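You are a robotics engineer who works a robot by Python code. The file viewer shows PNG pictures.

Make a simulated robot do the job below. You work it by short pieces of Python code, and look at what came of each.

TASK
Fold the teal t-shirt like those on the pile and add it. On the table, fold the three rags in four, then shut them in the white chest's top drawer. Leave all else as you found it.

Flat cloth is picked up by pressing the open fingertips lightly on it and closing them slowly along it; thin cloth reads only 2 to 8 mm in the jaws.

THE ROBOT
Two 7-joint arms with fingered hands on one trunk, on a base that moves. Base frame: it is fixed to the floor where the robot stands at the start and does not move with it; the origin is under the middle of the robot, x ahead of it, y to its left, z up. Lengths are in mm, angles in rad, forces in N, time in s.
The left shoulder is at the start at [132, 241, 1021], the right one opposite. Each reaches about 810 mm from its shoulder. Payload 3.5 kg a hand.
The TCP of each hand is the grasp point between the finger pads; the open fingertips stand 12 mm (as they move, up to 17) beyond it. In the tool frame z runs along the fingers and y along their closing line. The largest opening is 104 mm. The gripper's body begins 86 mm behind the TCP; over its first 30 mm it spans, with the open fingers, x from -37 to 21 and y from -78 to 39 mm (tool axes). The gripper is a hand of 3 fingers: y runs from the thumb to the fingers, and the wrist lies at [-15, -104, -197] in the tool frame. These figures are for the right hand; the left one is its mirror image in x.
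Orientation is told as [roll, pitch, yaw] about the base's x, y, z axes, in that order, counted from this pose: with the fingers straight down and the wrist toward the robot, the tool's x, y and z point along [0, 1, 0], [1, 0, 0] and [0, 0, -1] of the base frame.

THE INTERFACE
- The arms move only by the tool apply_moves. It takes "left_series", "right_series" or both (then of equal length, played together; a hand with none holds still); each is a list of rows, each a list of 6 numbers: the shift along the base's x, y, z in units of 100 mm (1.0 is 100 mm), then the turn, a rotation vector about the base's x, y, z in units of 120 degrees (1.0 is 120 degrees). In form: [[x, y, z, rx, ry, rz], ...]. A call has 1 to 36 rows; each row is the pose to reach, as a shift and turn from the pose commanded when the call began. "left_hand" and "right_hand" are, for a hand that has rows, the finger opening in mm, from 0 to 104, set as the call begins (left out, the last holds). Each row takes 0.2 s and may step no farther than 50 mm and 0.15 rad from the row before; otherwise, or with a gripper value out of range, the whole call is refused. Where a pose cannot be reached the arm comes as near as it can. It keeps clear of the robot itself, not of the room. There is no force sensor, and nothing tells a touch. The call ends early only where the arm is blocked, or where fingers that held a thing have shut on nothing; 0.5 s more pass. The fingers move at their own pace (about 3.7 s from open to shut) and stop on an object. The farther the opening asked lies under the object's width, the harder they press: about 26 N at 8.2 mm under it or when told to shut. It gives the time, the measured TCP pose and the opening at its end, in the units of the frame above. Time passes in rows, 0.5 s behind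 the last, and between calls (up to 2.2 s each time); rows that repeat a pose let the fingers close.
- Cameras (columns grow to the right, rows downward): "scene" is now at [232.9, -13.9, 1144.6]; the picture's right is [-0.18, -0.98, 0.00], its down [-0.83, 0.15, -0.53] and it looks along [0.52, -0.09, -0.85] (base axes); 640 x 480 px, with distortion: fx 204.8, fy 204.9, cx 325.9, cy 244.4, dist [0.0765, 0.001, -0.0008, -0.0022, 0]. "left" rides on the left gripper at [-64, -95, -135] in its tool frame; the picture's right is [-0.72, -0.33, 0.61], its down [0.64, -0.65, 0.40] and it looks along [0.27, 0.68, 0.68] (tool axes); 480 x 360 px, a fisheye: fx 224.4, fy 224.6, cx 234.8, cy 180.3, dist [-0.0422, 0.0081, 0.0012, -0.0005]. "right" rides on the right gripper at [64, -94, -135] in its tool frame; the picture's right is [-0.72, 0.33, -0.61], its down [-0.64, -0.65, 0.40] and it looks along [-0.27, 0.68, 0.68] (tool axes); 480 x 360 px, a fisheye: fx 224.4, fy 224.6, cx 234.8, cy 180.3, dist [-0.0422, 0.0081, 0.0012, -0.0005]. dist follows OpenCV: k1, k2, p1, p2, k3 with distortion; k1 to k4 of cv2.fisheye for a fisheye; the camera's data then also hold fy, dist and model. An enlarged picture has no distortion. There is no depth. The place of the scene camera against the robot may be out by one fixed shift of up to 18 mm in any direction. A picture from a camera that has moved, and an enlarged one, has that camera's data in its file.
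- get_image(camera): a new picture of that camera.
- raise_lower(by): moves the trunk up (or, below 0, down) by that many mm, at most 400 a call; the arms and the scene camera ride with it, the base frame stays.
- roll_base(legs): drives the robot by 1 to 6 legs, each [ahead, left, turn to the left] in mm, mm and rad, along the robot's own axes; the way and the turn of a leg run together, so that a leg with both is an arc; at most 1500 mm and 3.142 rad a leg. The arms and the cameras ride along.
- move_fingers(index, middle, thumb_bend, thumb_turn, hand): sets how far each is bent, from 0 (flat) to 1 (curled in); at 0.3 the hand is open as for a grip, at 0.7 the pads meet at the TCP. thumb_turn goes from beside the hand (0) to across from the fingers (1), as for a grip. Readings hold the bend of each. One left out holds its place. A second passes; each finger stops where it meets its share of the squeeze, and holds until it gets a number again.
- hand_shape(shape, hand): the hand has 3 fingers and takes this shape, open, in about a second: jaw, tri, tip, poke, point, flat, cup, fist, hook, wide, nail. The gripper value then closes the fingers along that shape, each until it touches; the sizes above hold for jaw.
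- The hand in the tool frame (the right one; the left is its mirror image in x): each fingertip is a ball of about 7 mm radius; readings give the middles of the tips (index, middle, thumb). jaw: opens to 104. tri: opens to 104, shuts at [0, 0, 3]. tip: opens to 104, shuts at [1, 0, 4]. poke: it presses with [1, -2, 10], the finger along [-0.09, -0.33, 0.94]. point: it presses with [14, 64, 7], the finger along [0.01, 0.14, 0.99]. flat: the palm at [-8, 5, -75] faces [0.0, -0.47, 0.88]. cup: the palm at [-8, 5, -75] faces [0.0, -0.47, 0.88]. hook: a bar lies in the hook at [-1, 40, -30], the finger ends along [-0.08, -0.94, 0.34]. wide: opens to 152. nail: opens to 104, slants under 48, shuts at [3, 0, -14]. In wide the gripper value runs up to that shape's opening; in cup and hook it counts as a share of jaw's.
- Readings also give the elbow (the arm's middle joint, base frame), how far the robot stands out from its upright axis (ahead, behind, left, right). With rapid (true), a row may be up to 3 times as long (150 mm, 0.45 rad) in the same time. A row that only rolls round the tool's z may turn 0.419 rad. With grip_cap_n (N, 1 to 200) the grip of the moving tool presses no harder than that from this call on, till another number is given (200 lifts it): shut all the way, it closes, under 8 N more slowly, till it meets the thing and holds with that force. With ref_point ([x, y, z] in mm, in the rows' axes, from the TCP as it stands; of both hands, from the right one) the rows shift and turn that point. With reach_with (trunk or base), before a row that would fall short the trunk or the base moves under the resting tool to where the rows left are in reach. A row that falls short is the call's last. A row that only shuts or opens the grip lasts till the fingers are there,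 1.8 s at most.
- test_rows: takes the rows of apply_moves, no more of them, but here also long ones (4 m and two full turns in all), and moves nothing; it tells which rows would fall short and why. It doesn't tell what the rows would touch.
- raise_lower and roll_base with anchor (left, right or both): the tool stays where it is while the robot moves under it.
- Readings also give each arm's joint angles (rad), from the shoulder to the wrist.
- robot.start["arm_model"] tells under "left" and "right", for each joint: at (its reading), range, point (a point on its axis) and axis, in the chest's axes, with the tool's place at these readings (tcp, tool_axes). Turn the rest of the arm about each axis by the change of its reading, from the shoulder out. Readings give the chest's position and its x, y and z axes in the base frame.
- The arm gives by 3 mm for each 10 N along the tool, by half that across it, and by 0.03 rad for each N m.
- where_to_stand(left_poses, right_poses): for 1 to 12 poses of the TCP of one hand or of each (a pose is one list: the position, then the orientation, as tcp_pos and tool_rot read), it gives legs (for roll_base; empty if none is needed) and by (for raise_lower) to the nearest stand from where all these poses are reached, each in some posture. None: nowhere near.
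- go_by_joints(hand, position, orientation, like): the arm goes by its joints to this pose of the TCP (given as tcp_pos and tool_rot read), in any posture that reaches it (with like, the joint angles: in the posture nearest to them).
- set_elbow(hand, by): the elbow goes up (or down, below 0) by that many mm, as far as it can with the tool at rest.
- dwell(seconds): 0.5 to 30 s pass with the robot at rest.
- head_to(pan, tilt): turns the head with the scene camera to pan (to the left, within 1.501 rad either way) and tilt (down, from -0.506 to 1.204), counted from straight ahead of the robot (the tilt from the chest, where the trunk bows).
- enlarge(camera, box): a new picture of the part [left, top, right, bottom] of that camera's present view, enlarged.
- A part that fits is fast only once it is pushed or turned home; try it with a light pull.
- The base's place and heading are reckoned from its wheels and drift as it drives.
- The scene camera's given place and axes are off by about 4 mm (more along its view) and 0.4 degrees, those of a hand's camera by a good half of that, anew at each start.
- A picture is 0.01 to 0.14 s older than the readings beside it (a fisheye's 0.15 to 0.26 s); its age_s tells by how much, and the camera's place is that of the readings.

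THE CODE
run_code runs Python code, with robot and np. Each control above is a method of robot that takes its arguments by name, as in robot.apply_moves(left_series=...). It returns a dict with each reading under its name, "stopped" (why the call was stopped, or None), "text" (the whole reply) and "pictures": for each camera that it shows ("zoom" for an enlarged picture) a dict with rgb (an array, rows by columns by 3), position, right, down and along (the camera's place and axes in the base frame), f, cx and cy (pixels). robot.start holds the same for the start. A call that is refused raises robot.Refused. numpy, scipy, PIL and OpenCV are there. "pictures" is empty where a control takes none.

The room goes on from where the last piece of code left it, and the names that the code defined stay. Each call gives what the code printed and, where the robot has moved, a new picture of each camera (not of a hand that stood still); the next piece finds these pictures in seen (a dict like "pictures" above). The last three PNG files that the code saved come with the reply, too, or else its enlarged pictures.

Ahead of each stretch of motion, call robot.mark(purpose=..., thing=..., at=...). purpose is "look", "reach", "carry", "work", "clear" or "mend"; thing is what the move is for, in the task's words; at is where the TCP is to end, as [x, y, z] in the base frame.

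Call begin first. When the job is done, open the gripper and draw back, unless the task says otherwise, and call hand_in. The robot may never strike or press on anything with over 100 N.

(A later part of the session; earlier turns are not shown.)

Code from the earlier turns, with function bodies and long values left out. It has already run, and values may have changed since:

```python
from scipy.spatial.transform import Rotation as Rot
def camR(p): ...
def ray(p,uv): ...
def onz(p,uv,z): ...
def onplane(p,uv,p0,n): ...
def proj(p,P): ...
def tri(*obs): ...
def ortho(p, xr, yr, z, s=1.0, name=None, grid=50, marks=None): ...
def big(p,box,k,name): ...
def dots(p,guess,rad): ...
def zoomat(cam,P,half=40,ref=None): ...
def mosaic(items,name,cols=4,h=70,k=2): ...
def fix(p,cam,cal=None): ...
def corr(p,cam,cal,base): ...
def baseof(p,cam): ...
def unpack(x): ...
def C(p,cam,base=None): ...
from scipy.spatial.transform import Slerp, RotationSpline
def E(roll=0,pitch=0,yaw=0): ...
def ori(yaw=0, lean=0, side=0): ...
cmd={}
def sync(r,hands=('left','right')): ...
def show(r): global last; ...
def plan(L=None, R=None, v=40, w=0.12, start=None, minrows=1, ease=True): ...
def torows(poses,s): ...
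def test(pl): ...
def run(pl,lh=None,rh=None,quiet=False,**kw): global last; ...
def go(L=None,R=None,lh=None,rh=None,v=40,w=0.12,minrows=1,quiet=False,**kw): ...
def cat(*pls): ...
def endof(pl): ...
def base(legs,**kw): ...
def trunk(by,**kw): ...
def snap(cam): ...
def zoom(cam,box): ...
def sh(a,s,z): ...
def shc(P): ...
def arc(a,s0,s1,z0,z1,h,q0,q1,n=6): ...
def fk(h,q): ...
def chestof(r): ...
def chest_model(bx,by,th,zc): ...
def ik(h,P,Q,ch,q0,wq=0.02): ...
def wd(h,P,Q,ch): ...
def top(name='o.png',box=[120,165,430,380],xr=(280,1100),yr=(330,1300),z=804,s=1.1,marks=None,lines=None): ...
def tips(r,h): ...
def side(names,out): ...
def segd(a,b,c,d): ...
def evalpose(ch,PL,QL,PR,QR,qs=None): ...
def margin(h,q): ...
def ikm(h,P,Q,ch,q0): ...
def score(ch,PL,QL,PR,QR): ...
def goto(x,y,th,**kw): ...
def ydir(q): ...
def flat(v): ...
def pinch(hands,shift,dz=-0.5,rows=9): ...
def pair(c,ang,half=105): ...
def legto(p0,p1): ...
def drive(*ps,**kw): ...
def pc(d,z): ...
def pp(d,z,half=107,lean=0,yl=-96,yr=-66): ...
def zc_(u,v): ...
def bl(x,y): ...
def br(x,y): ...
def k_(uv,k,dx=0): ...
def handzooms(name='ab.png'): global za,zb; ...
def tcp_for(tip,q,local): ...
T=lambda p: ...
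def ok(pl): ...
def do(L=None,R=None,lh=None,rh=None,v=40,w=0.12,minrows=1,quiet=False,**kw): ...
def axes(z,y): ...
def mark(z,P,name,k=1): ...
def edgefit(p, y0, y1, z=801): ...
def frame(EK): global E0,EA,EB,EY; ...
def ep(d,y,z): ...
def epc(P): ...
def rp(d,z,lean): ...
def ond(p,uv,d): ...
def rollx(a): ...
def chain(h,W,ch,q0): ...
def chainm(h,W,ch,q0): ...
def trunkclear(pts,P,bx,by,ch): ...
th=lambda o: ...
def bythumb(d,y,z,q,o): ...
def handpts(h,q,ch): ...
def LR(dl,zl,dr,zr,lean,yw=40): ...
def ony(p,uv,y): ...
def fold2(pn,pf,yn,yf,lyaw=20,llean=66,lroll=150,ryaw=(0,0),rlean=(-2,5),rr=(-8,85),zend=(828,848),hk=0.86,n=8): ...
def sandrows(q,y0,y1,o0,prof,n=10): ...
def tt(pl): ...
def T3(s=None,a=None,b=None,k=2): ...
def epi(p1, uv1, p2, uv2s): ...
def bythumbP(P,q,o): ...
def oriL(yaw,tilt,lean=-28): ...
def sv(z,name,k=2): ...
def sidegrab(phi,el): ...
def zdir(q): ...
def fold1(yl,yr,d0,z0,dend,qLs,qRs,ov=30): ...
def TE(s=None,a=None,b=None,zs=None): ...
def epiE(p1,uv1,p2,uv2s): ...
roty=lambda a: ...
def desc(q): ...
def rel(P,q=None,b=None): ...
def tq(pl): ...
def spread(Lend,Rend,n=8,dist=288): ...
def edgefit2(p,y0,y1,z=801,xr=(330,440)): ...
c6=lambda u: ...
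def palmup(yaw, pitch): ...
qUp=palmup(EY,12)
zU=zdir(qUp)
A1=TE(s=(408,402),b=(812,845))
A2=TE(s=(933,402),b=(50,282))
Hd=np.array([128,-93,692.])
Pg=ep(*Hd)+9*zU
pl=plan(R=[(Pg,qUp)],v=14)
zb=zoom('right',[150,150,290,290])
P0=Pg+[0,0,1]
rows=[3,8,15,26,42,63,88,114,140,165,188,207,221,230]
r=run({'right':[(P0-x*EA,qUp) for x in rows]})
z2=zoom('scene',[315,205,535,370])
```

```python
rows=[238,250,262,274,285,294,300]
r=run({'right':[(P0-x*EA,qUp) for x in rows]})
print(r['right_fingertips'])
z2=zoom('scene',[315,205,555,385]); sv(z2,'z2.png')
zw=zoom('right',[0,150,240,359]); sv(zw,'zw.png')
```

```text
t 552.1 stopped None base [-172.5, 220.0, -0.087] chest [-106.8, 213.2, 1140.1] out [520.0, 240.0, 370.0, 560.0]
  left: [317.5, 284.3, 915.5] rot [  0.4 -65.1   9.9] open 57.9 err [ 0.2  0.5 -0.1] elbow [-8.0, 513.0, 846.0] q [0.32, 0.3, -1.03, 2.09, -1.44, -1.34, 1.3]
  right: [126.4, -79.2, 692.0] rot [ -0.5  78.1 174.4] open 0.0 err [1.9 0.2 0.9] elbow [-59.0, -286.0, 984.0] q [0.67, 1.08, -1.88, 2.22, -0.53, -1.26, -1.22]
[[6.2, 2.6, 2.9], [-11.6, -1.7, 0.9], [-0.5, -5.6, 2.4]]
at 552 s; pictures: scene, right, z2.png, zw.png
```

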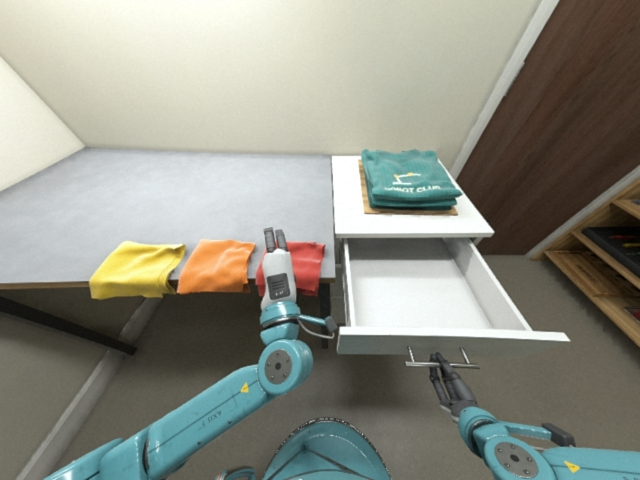

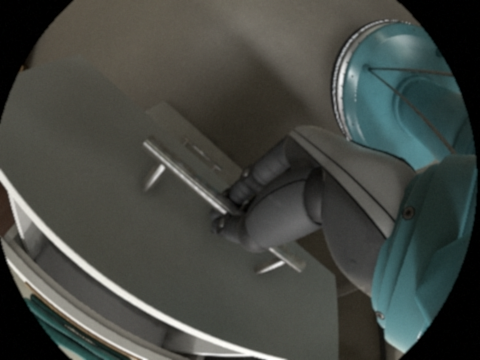

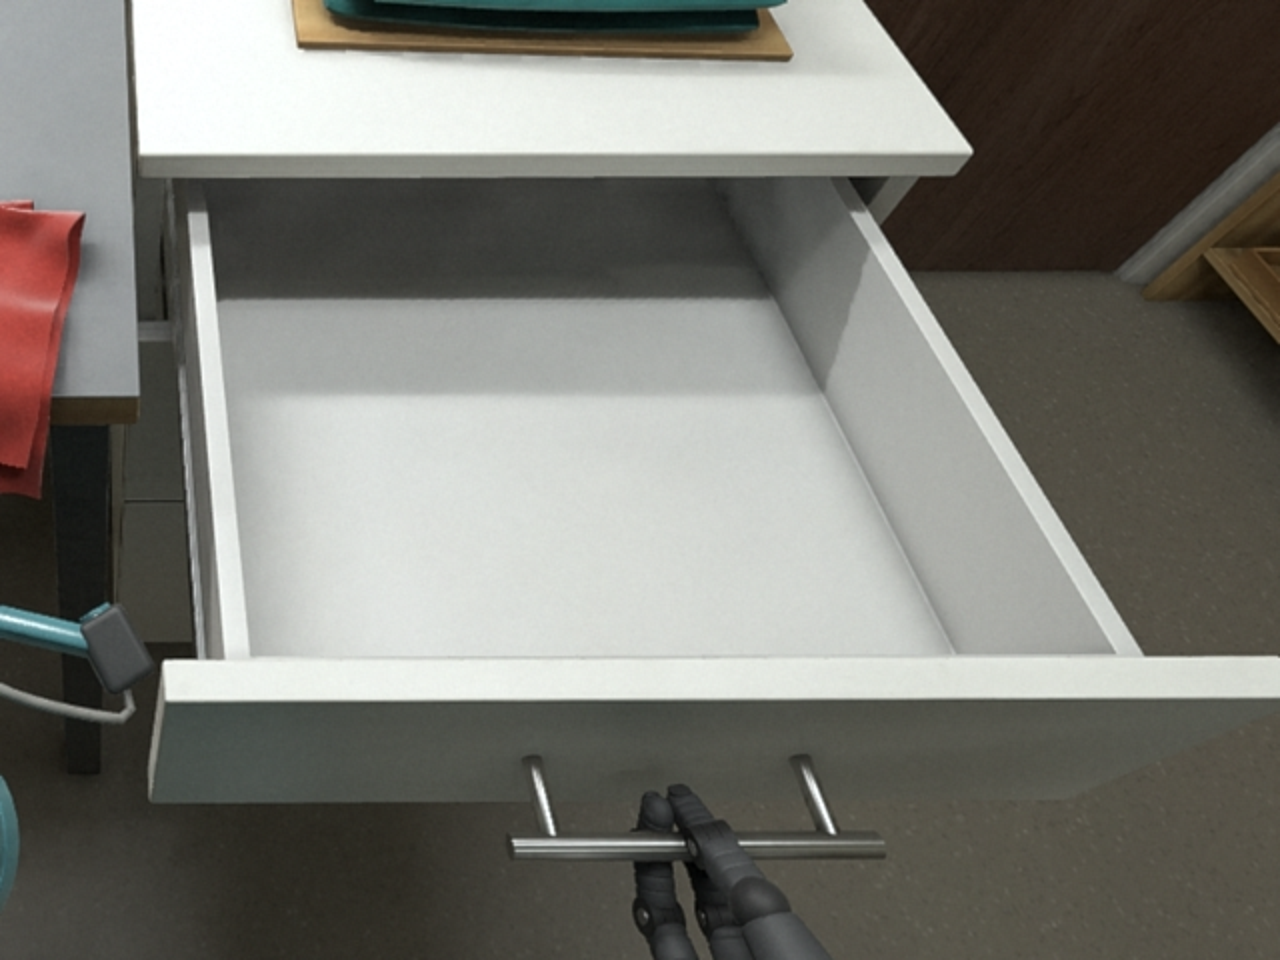

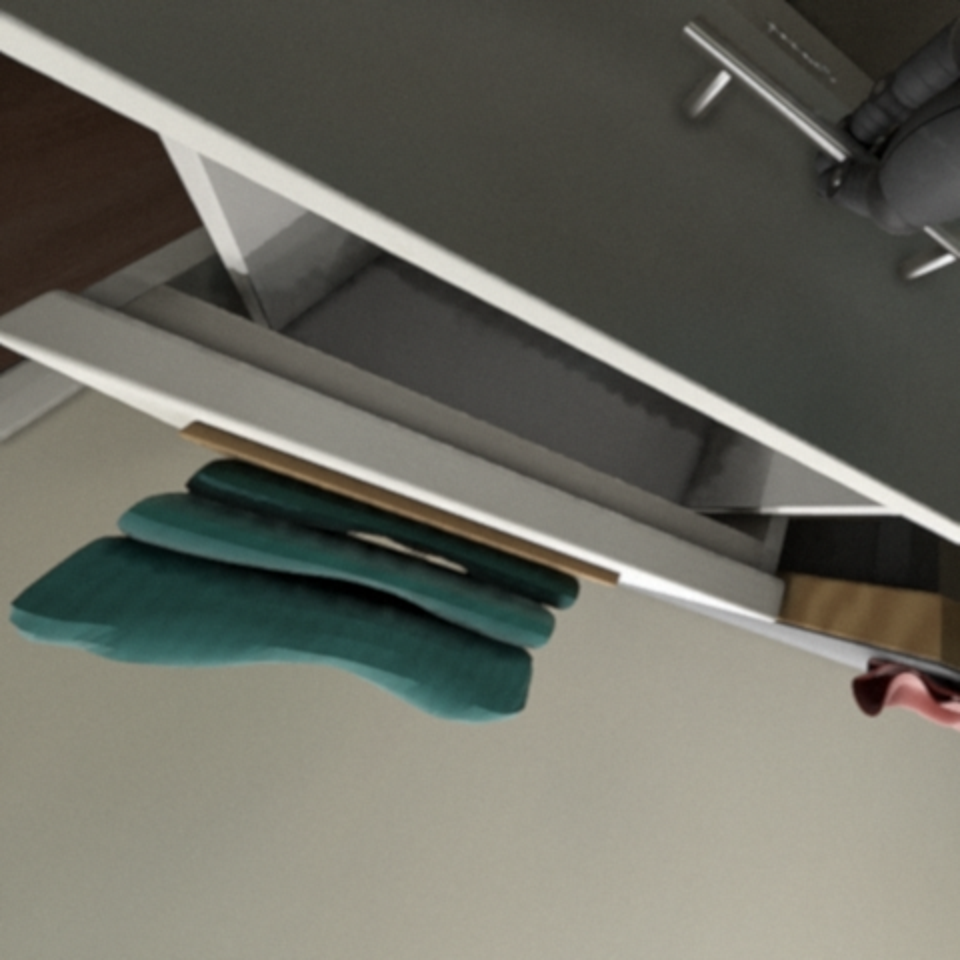

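```python
for d in (-130,-135): print(d,[epc(ond(z2,k_(u,2),d)).round().tolist() for u in [(165,701),(1275,697),(152,800),(1075,799),(533,760),(801,758)]])
for zt in (730,740,750,760):
    a=[epc(onz(z2,k_(u,2),zt)).round().tolist() for u in [(207,215),(250,657),(845,200),(1115,655)]]; print(zt,a)
for yy in (-285,-290,-295): print(yy,[epc(ony(z2,k_(u,2),yy)).round().tolist() for u in [(775,298),(955,652),(715,182)]])
print(epc(onz(z2,k_((165,660),2),783)).round(), epc(onz(z2,k_((140,155),2),808)).round(),epc(onz(z2,k_((972,151),2),808)).round())
print('back corners',[epc(ony(zw,k_(u,2),-290)).round().tolist() for u in [(380,258),(282,330)]],[epc(ony(zw,k_(u,2),100)).round().tolist() for u in [(712,425),(685,505)]])
```

```text
-130 [[-130.0, 151.0, 760.0], [-130.0, -334.0, 760.0], [-130.0, 150.0, 598.0], [-130.0, -356.0, 594.0], [-130.0, -37.0, 670.0], [-130.0, -169.0, 672.0]]
-135 [[-135.0, 152.0, 775.0], [-135.0, -318.0, 776.0], [-135.0, 151.0, 619.0], [-135.0, -339.0, 615.0], [-135.0, -30.0, 689.0], [-135.0, -158.0, 690.0]]
730 [[179.0, 108.0, 730.0], [-100.0, 107.0, 730.0], [190.0, -305.0, 730.0], [-101.0, -303.0, 730.0]]
740 [[170.0, 109.0, 740.0], [-104.0, 109.0, 740.0], [181.0, -296.0, 740.0], [-104.0, -294.0, 740.0]]
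750 [[161.0, 111.0, 750.0], [-108.0, 110.0, 750.0], [172.0, -287.0, 750.0], [-108.0, -285.0, 750.0]]
760 [[152.0, 112.0, 760.0], [-111.0, 112.0, 760.0], [163.0, -277.0, 760.0], [-112.0, -276.0, 760.0]]
-285 [[168.0, -285.0, 655.0], [-72.0, -285.0, 655.0], [277.0, -285.0, 654.0]]
-290 [[173.0, -290.0, 648.0], [-70.0, -290.0, 648.0], [283.0, -290.0, 647.0]]
-295 [[178.0, -295.0, 642.0], [-67.0, -295.0, 642.0], [289.0, -295.0, 640.0]]
[-121.  151.  783.] [156. 154. 808.] [ 157. -324.  808.]
back corners [[316.0, -290.0, 673.0], [310.0, -290.0, 743.0]] [[320.0, 100.0, 671.0], [307.0, 100.0, 743.0]]
at 552 s; pictures: none, as the robot has not moved
```

```python
x=300
for tgt in (316,332,348,364):
    r=run({'right':[(P0-(x+(tgt-x)*t)*EA,qUp) for t in (0.5,1)]},quiet=True); x=tgt
    e=(np.array(r['right_tcp_pos'])-cmd['right'][0])@EA; print(tgt,round(e,1),r['right_fingertips'],r['stopped'])
    if e>3.6 or r['stopped']: break
z2=zoom('scene',[315,205,575,400]); sv(z2,'z2.png')
```

```text
316 2.2 [[5.6, 3.6, 3.5], [-11.6, -1.7, 0.9], [-0.5, -5.6, 2.4]] None
332 1.9 [[5.6, 3.6, 3.5], [-11.6, -1.7, 0.9], [-0.5, -5.6, 2.4]] None
348 2.1 [[5.6, 3.6, 3.5], [-11.6, -1.7, 0.9], [-0.5, -5.6, 2.4]] None
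364 2.2 [[5.6, 3.6, 3.5], [-11.6, -1.7, 0.9], [-0.5, -5.6, 2.4]] None
at 555 s; pictures: scene, right, z2.png
```

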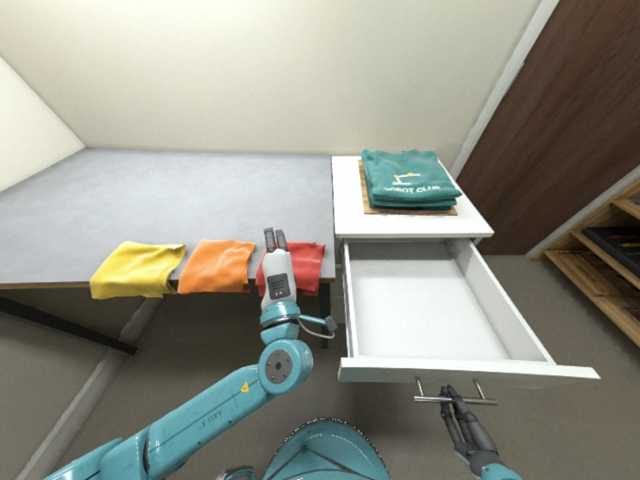

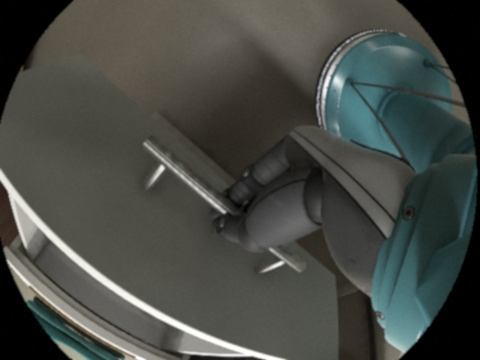

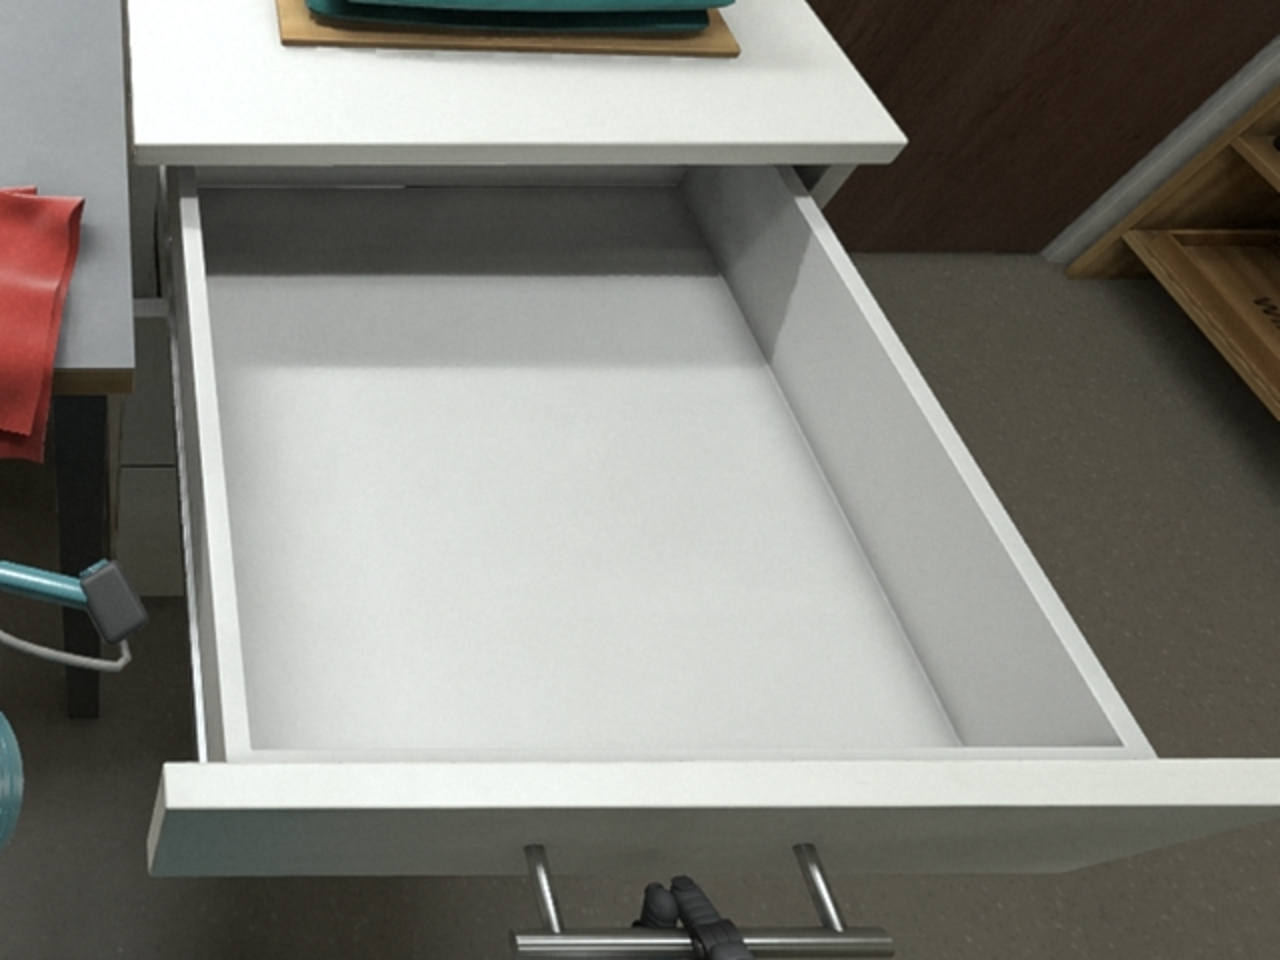

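```python
for u,z in [((250,749),742),((1124,746),742),((965,745),645),((680,185),645),((200,187),645),((165,763),776)]: print(u,epc(onz(z2,k_(u,2),z)).round())
z1=zoom('scene',[80,225,270,320]); sv(z1,'z1.png')
za=zoom('left',[130,280,300,359]); sv(za,'za.png')
```

```text
(250, 749) [-168.  109.  742.]
(1124, 746) [-168. -293.  742.]
(965, 745) [-144. -294.  645.]
(680, 185) [ 268. -295.  645.]
(200, 187) [267.  93. 645.]
(165, 763) [-182.  151.  776.]
at 555 s; pictures: z1.png, za.png
```

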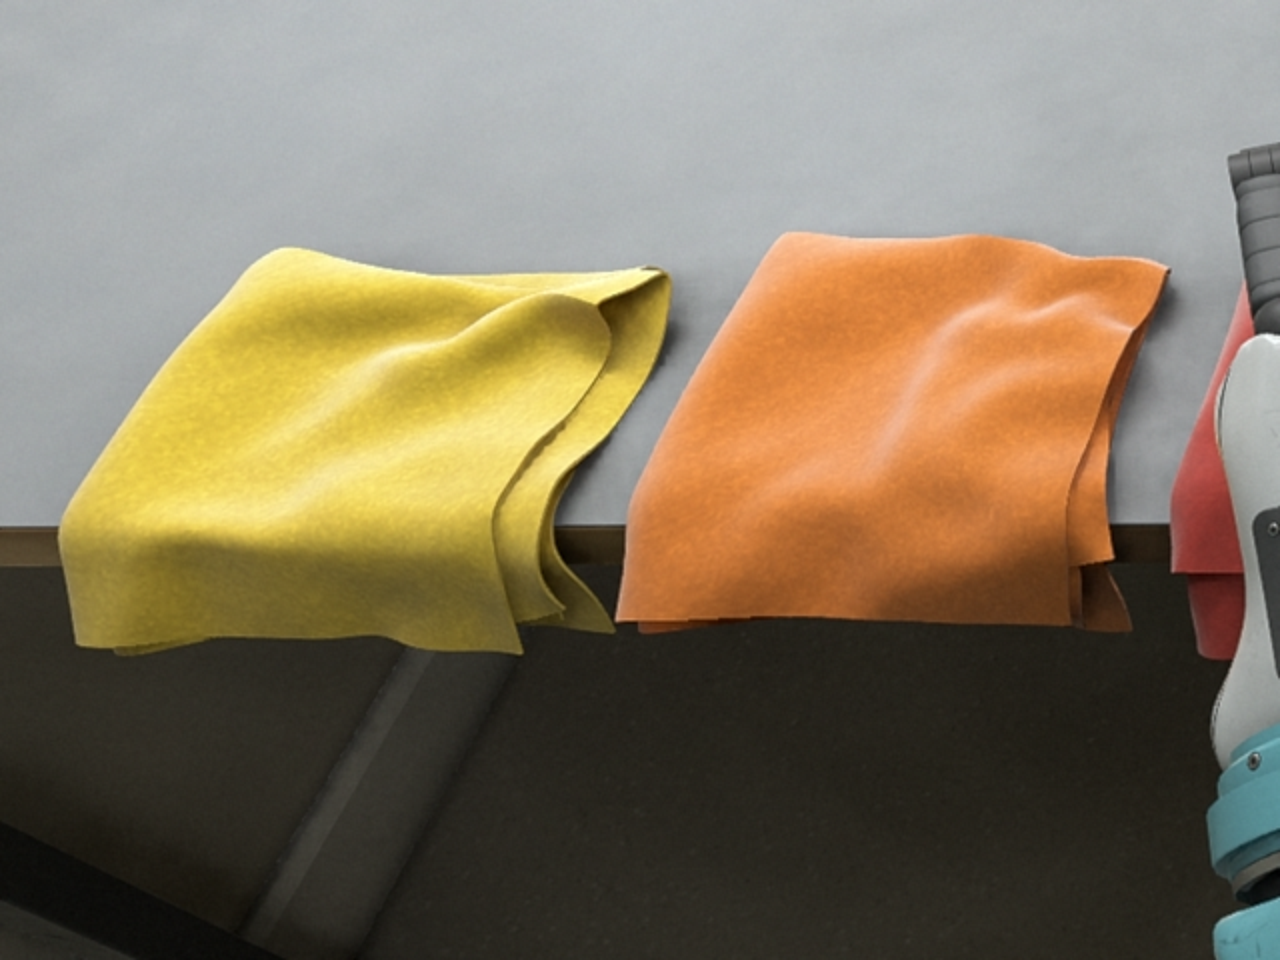

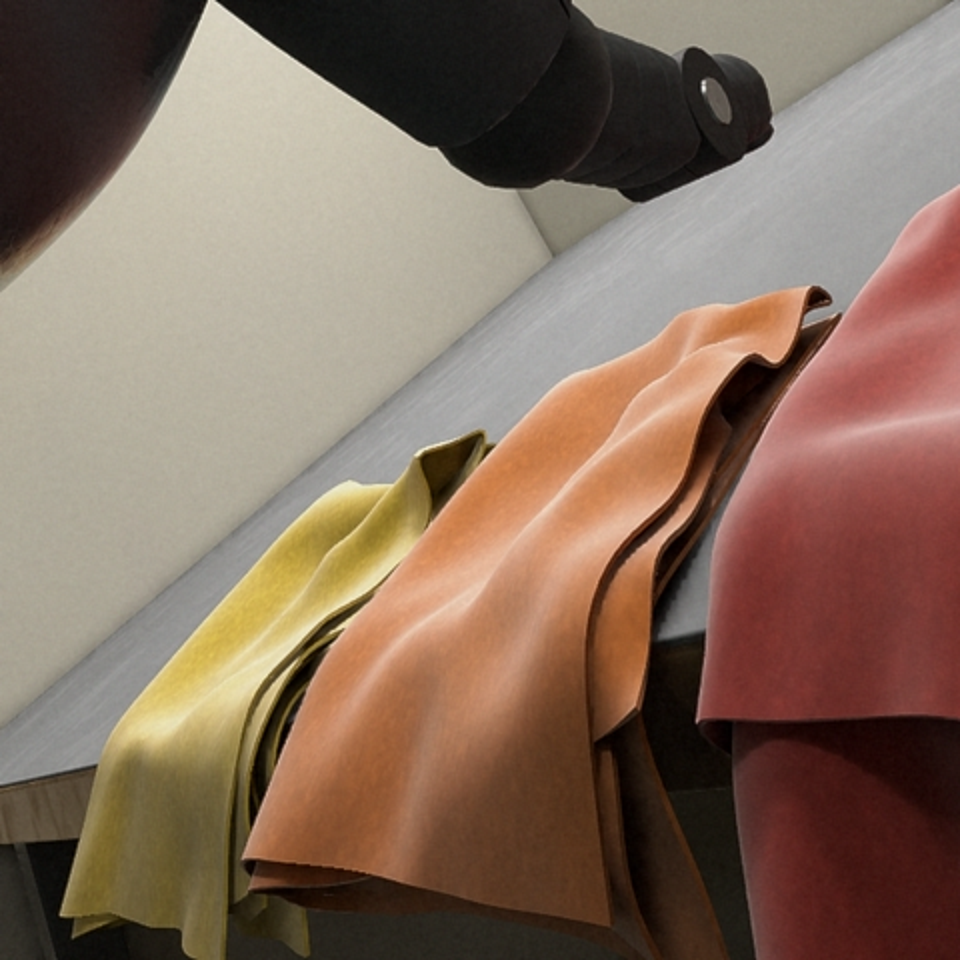

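```python
print('Y top L'); TE(s=(75,645),a=(60,917)); print('Y inner L'); TE(s=(113,654),a=(72,938)); print('Y bottom R'); TE(s=(615,633),a=(308,957))
print('Y far'); TE(s=(285,247),a=(350,481)); TE(s=(655,267),a=(480,430))
print('O top L'); TE(s=(616,622),a=(245,860)); print('O top R'); TE(s=(1068,626),a=(609,926)); print('O 3rd R'); TE(s=(1114,560),a=(640,711)); print('O far R'); TE(s=(1168,270),a=(826,292))
qS=ori(EY,70); yY=665
L=[(ep(-70,470,880),ori(EY+6,68)),bythumb(-85,yY-25,750,qS,81),bythumb(-50,yY,729,qS,81)]
R=[(P0-(364+12)*EA,qUp),(P0-(364+28)*EA-10*EB,qUp),(ep(-262,-190,720),palmup(EY+15,12))]
pl=plan(L,R,v=40); tt(pl)
```

```text
Y top L
[-34.7 749.6 776.3] [1.4 1.4]
Y inner L
[-34.8 741.1 770. ] [1.3 1.3]
Y bottom R
[-18.4 580.3 754.2] [1.1 1.1]
Y far
[111.9 731.7 822.8] [0.2 0.2]
[102.  585.5 820.5] [1.1 1.1]
O top L
[-33.  554.1 790.3] [0.5 0.5]
O top R
[-25.9 406.8 772.7] [0.9 0.9]
O 3rd R
[-13.1 387.1 796. ] [0.9 0.9]
O far R
[111.5 392.4 808.4] [0. 0.]
13 every row is in reach left
at 555 s; pictures: scene
```

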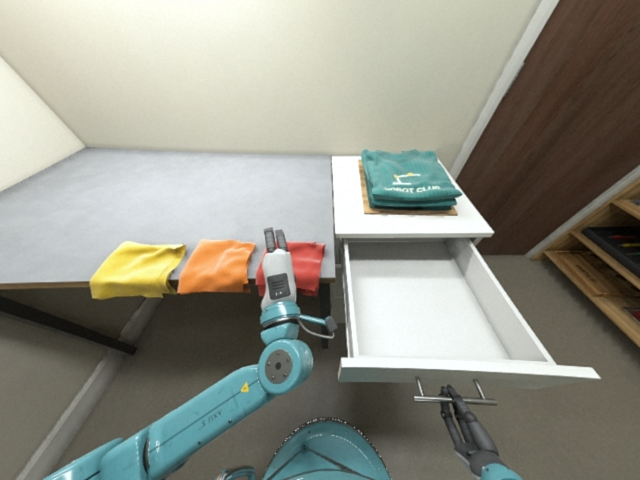

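```python
L=[(ep(-60,450,885),ori(EY+6,68)),bythumb(-85,yY-30,762,qS,90),bythumb(-52,yY,737,qS,90)]
plL=plan(L,v=[40,36,18])['left']; n=len(plL); print(n)
pR=cmd['right'][0]; qP=palmup(EY+10,12)
Rr=[(pR,qUp)]*4+plan(R=[(pR-32*EA,qUp),(ep(-268,-170,705),qP)],v=[11,16],minrows=n-4)['right']
while len(Rr)>len(plL): plL.append(plL[-1])
pl={'left':plL,'right':Rr}; assert tt(pl)
robot.mark(purpose='reach',thing='yellow rag',at=[float(x) for x in L[-1][0]])
r=run(pl,lh=90,rh=34)
z1=zoom('scene',[80,225,270,320]); sv(z1,'z1.png')
za=zoom('left',[170,90,400,320]); sv(za,'za.png')
```

```text
13
13 every row is in reach left 
t 558.3 stopped None base [-172.5, 220.1, -0.087] chest [-106.9, 213.2, 1139.8] out [480.0, 240.0, 580.0, 600.0]
  left: [312.8, 666.2, 787.4] rot [ -0.4 -70.   -4.2] open 89.3 err [ 0.5  0.4 -0.4] elbow [-42.0, 721.0, 1000.0] q [0.07, 1.18, -0.92, 1.4, -1.77, -1.33, 3.0]
  right: [13.5, -147.5, 705.3] rot [  -0.2   77.9 -174.9] open 35.2 err [-0.3  0.1  0.3] elbow [-123.0, -322.0, 1065.0] q [0.51, 1.42, -2.07, 2.2, -1.1, -1.04, -0.96]
at 558 s; pictures: scene, right, left, z1.png, za.png
```

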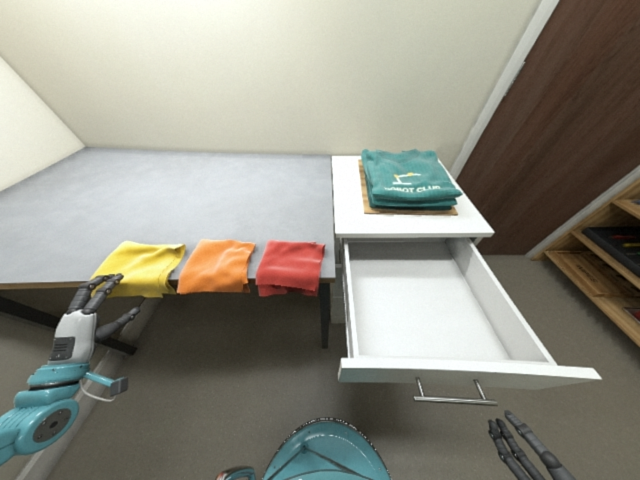

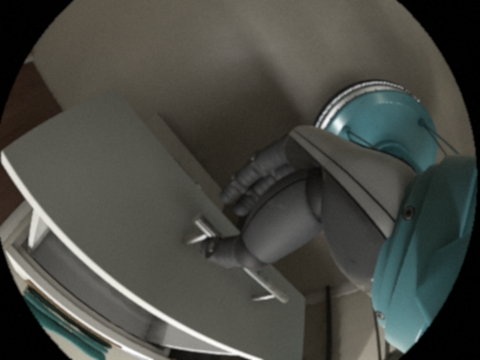

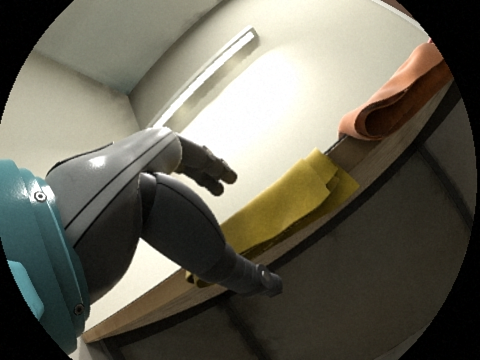

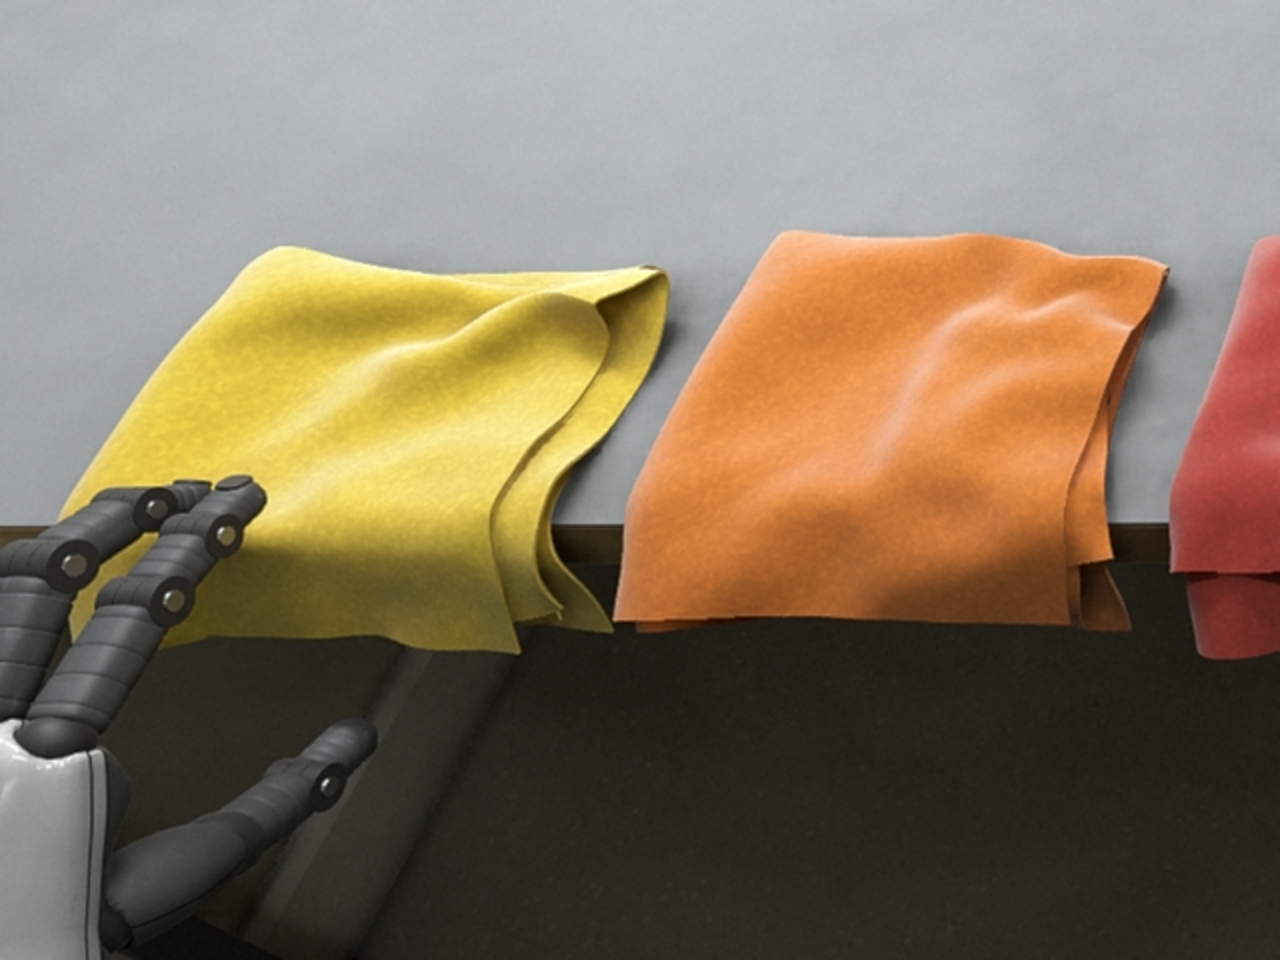

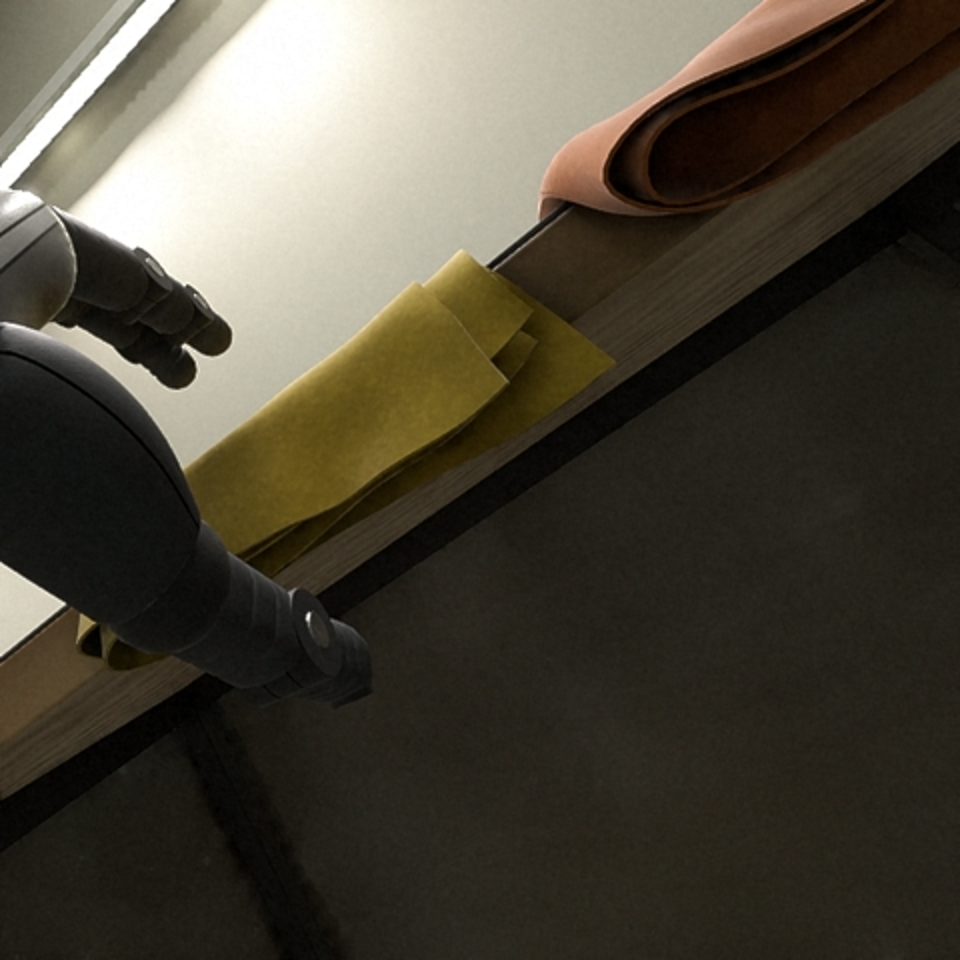

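```python
for u in [(240,555),(295,525),(350,503),(430,445)]: epiE(za,u,z1,[(160,640),(215,637),(300,638),(385,635),(430,650),(521,654)])
for u in [(272,577),(330,545),(400,497),(500,445)]: print([epc(ond(za,k_(u,2),d)).round().tolist() for d in (-25,-15,-5)])
def lift_path(y,d0,z0,q0,dfar,yaw=0,lean=15):
    # peel the rag up about its far edge, then lift it clear
    Rr=dfar-d0-6; W=[]
    for a,t in [(25,0.2),(50,0.5),(72,0.8)]:
        W.append((ep(dfar-6-Rr*np.cos(np.radians(a))-4,y,z0+Rr*np.sin(np.radians(a))),Slerp([0,1],Rot.concatenate([q0,ori(EY+yaw,lean)]))(t)))
    W.append((ep(dfar-35,y,z0+Rr+55),ori(EY+yaw,lean)))
    return W
profY=[(0,4,740),(0.2,4,745),(0.4,2,751),(0.8,-8,764),(1.2,-19,779),(1.6,-25,791),(2.0,-26,799),(2.4,-25,802),(3.4,-24,804)]
Ls=sandrows(qS,yY,yY,90,profY,17)
pl=cat(plan([bythumb(4,yY,740,qS,90)],v=20),{'left':Ls}); st={'left':Ls[-1]}
pn=epc(Ls[-1][0]); W=lift_path(yY,pn[0],pn[2],qS,110)
pl2=cat(pl,plan(W,v=28,start=st)); tt(pl2)
print([epc(p).round().tolist() for p,q in W])
```

```text
(240, 555) [-27.5 687.3 770.5] [0. 0.]
(295, 525) [-26.1 668.4 768.3] [0.1 0.1]
(350, 503) [-23.8 652.3 764.6] [0.1 0.1]
(430, 445) [-29.5 624.4 763.8] [0. 0.]
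[[-25.0, 683.0, 761.0], [-15.0, 688.0, 762.0], [-5.0, 693.0, 762.0]]
[[-25.0, 663.0, 759.0], [-15.0, 667.0, 759.0], [-5.0, 671.0, 760.0]]
[[-25.0, 640.0, 758.0], [-15.0, 642.0, 759.0], [-5.0, 644.0, 760.0]]
[[-25.0, 611.0, 755.0], [-15.0, 612.0, 755.0], [-5.0, 612.0, 756.0]]
30 every row is in reach left 
[[-16.0, 665.0, 867.0], [18.0, 665.0, 911.0], [60.0, 665.0, 934.0], [75.0, 665.0, 996.0]]
at 558 s; pictures: scene
```

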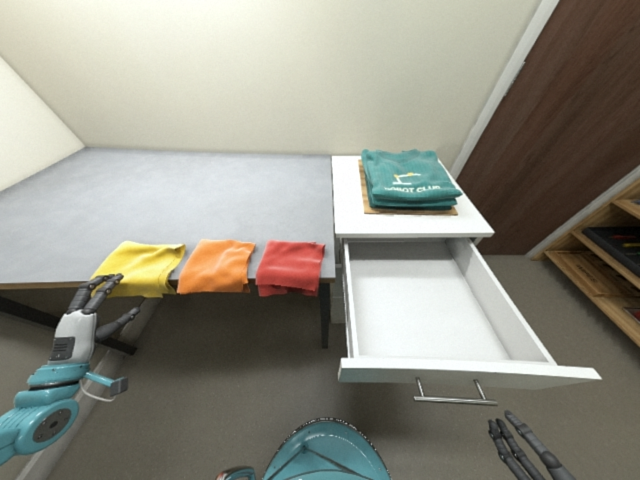

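```python
profY=[(0,4,741),(0.3,4,746),(0.6,1,753),(1.1,-8,765),(1.6,-18,779),(2.1,-24,791),(2.6,-25,799),(3.0,-24,802.5),(3.4,-24,804)]
r=run(plan([bythumb(4,yY,741,qS,90)],v=20),quiet=True)
Ls=sandrows(qS,yY,yY,90,profY,17); pl={'left':Ls}; assert tt(pl)
r=run(pl,lh=0); print(r['left_fingertips'])
z1=zoom('scene',[60,225,230,330]); sv(z1,'z1.png')
za=zoom('left',[180,130,340,290]); sv(za,'za.png')
```

```text
17 every row is in reach left 
t 563.2 stopped None base [-172.5, 220.0, -0.087] chest [-106.8, 213.2, 1139.5] out [470.0, 240.0, 580.0, 600.0]
  left: [324.7, 665.0, 812.0] rot [ -0.2 -70.   -4.3] open 8.0 err [-0.2  0.2 -0.5] elbow [-9.0, 731.0, 1035.0] q [0.48, 1.31, -1.43, 1.5, -1.58, -1.44, 2.95]
  right: [13.3, -147.3, 705.1] rot [  -0.2   77.9 -174.9] open 35.2 err [-0.5  0.3  0.1] elbow [-123.0, -322.0, 1065.0] q [0.51, 1.42, -2.07, 2.2, -1.1, -1.04, -0.96]
[[-6.8, -1.0, 1.9], [11.3, -0.3, 3.5], [-1.0, -22.8, 1.1]]
at 564 s; pictures: scene, left, z1.png, za.png
```

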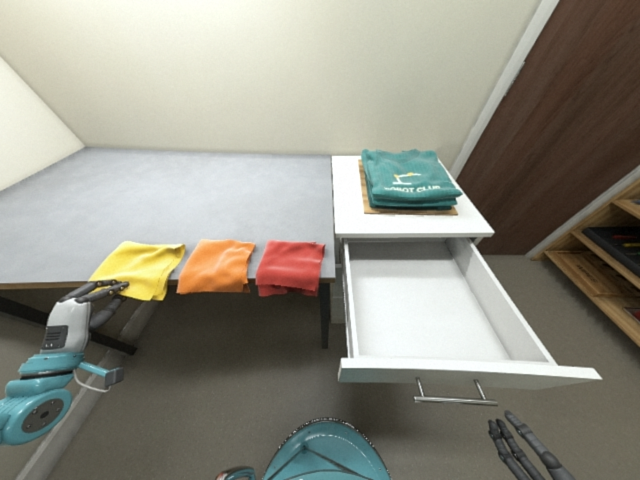

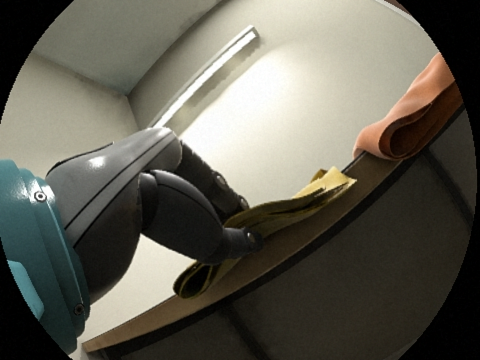

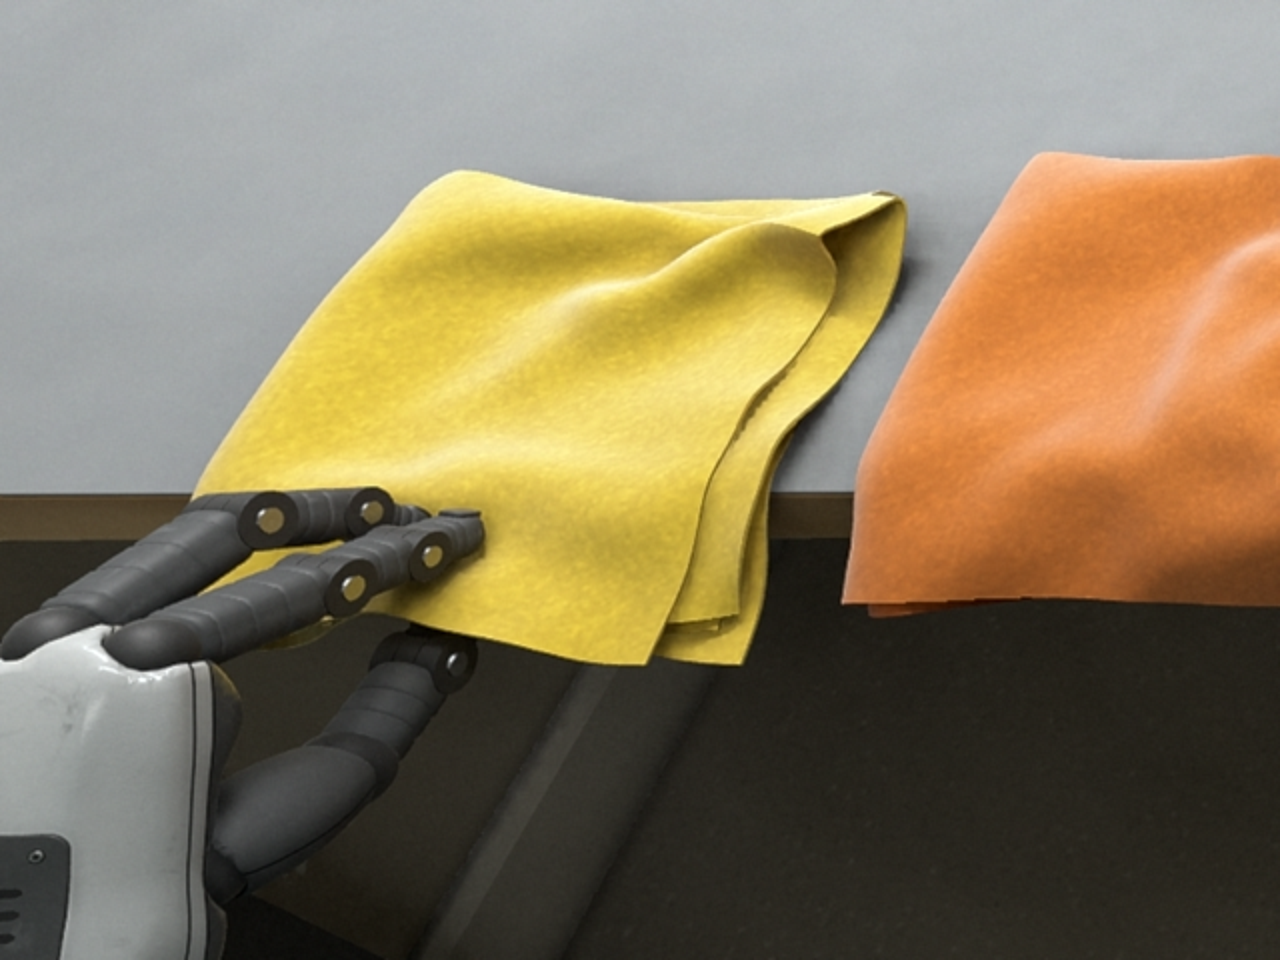

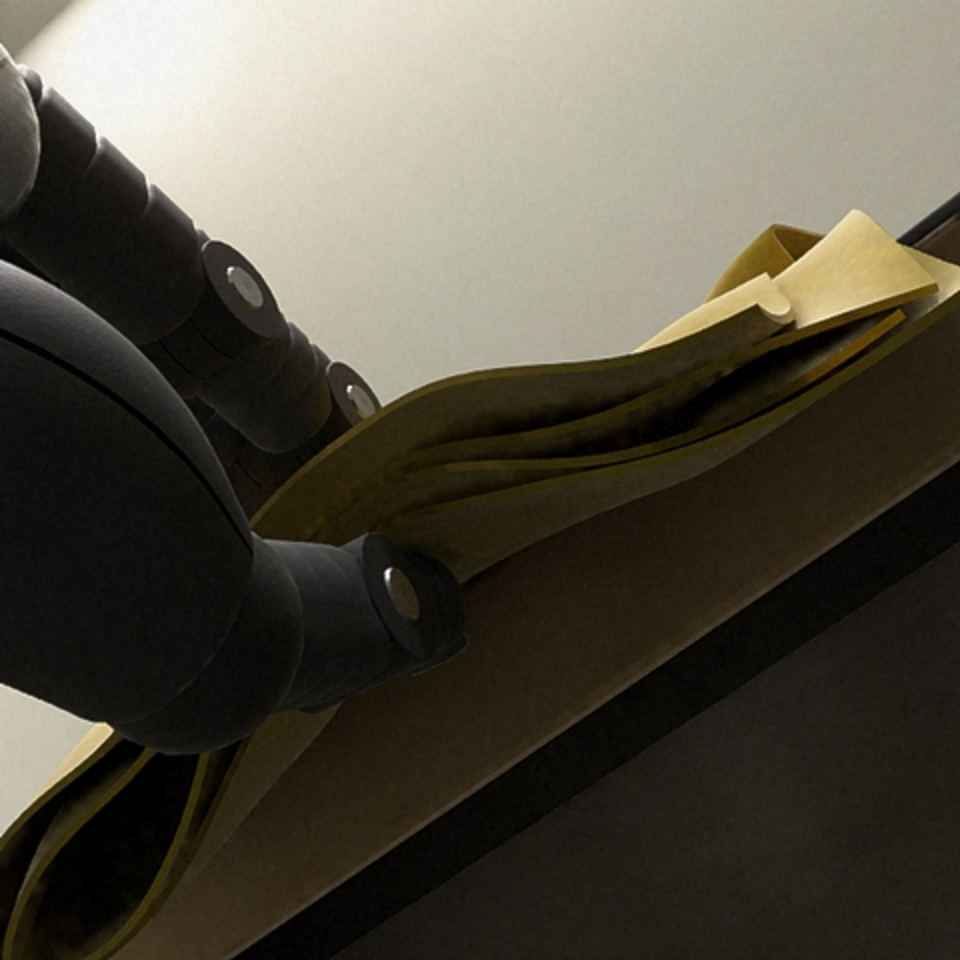

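```python
W=lift_path(yY,pn[0],pn[2]-4,qS,110,lean=12)
W[-1]=(ep(78,655,985),W[-1][1]); W.append((ep(50,560,1010),W[-1][1]))
pl=plan(W,v=[22,24,24,24,30]); assert tt(pl)
robot.mark(purpose='carry',thing='yellow rag',at=[float(x) for x in ep(0,0,670)])
r=run(pl); print(r['left_fingertips'])
z1=zoom('scene',[60,110,260,260]); sv(z1,'z1.png')
za=zoom('left',[160,170,350,359]); sv(za,'za.png')
```

```text
14 every row is in reach left 
t 567.8 stopped None base [-172.5, 220.0, -0.087] chest [-107.3, 213.4, 1141.2] out [570.0, 240.0, 500.0, 600.0]
  left: [389.6, 554.6, 1009.8] rot [  0.3 -12.1  -4.8] open 0.0 err [-0.6  0.5 -0.2] elbow [37.0, 630.0, 1358.0] q [-0.08, 2.49, -0.18, 2.08, 0.59, -0.19, 1.89]
  right: [13.4, -147.2, 705.1] rot [  -0.2   77.9 -174.9] open 35.2 err [-0.4  0.4  0.1] elbow [-123.0, -322.0, 1065.0] q [0.51, 1.42, -2.07, 2.19, -1.1, -1.04, -0.95]
[[-7.5, -0.6, 3.0], [13.4, -1.2, 4.8], [0.4, -13.1, 2.5]]
at 569 s; pictures: scene, left, z1.png, za.png
```

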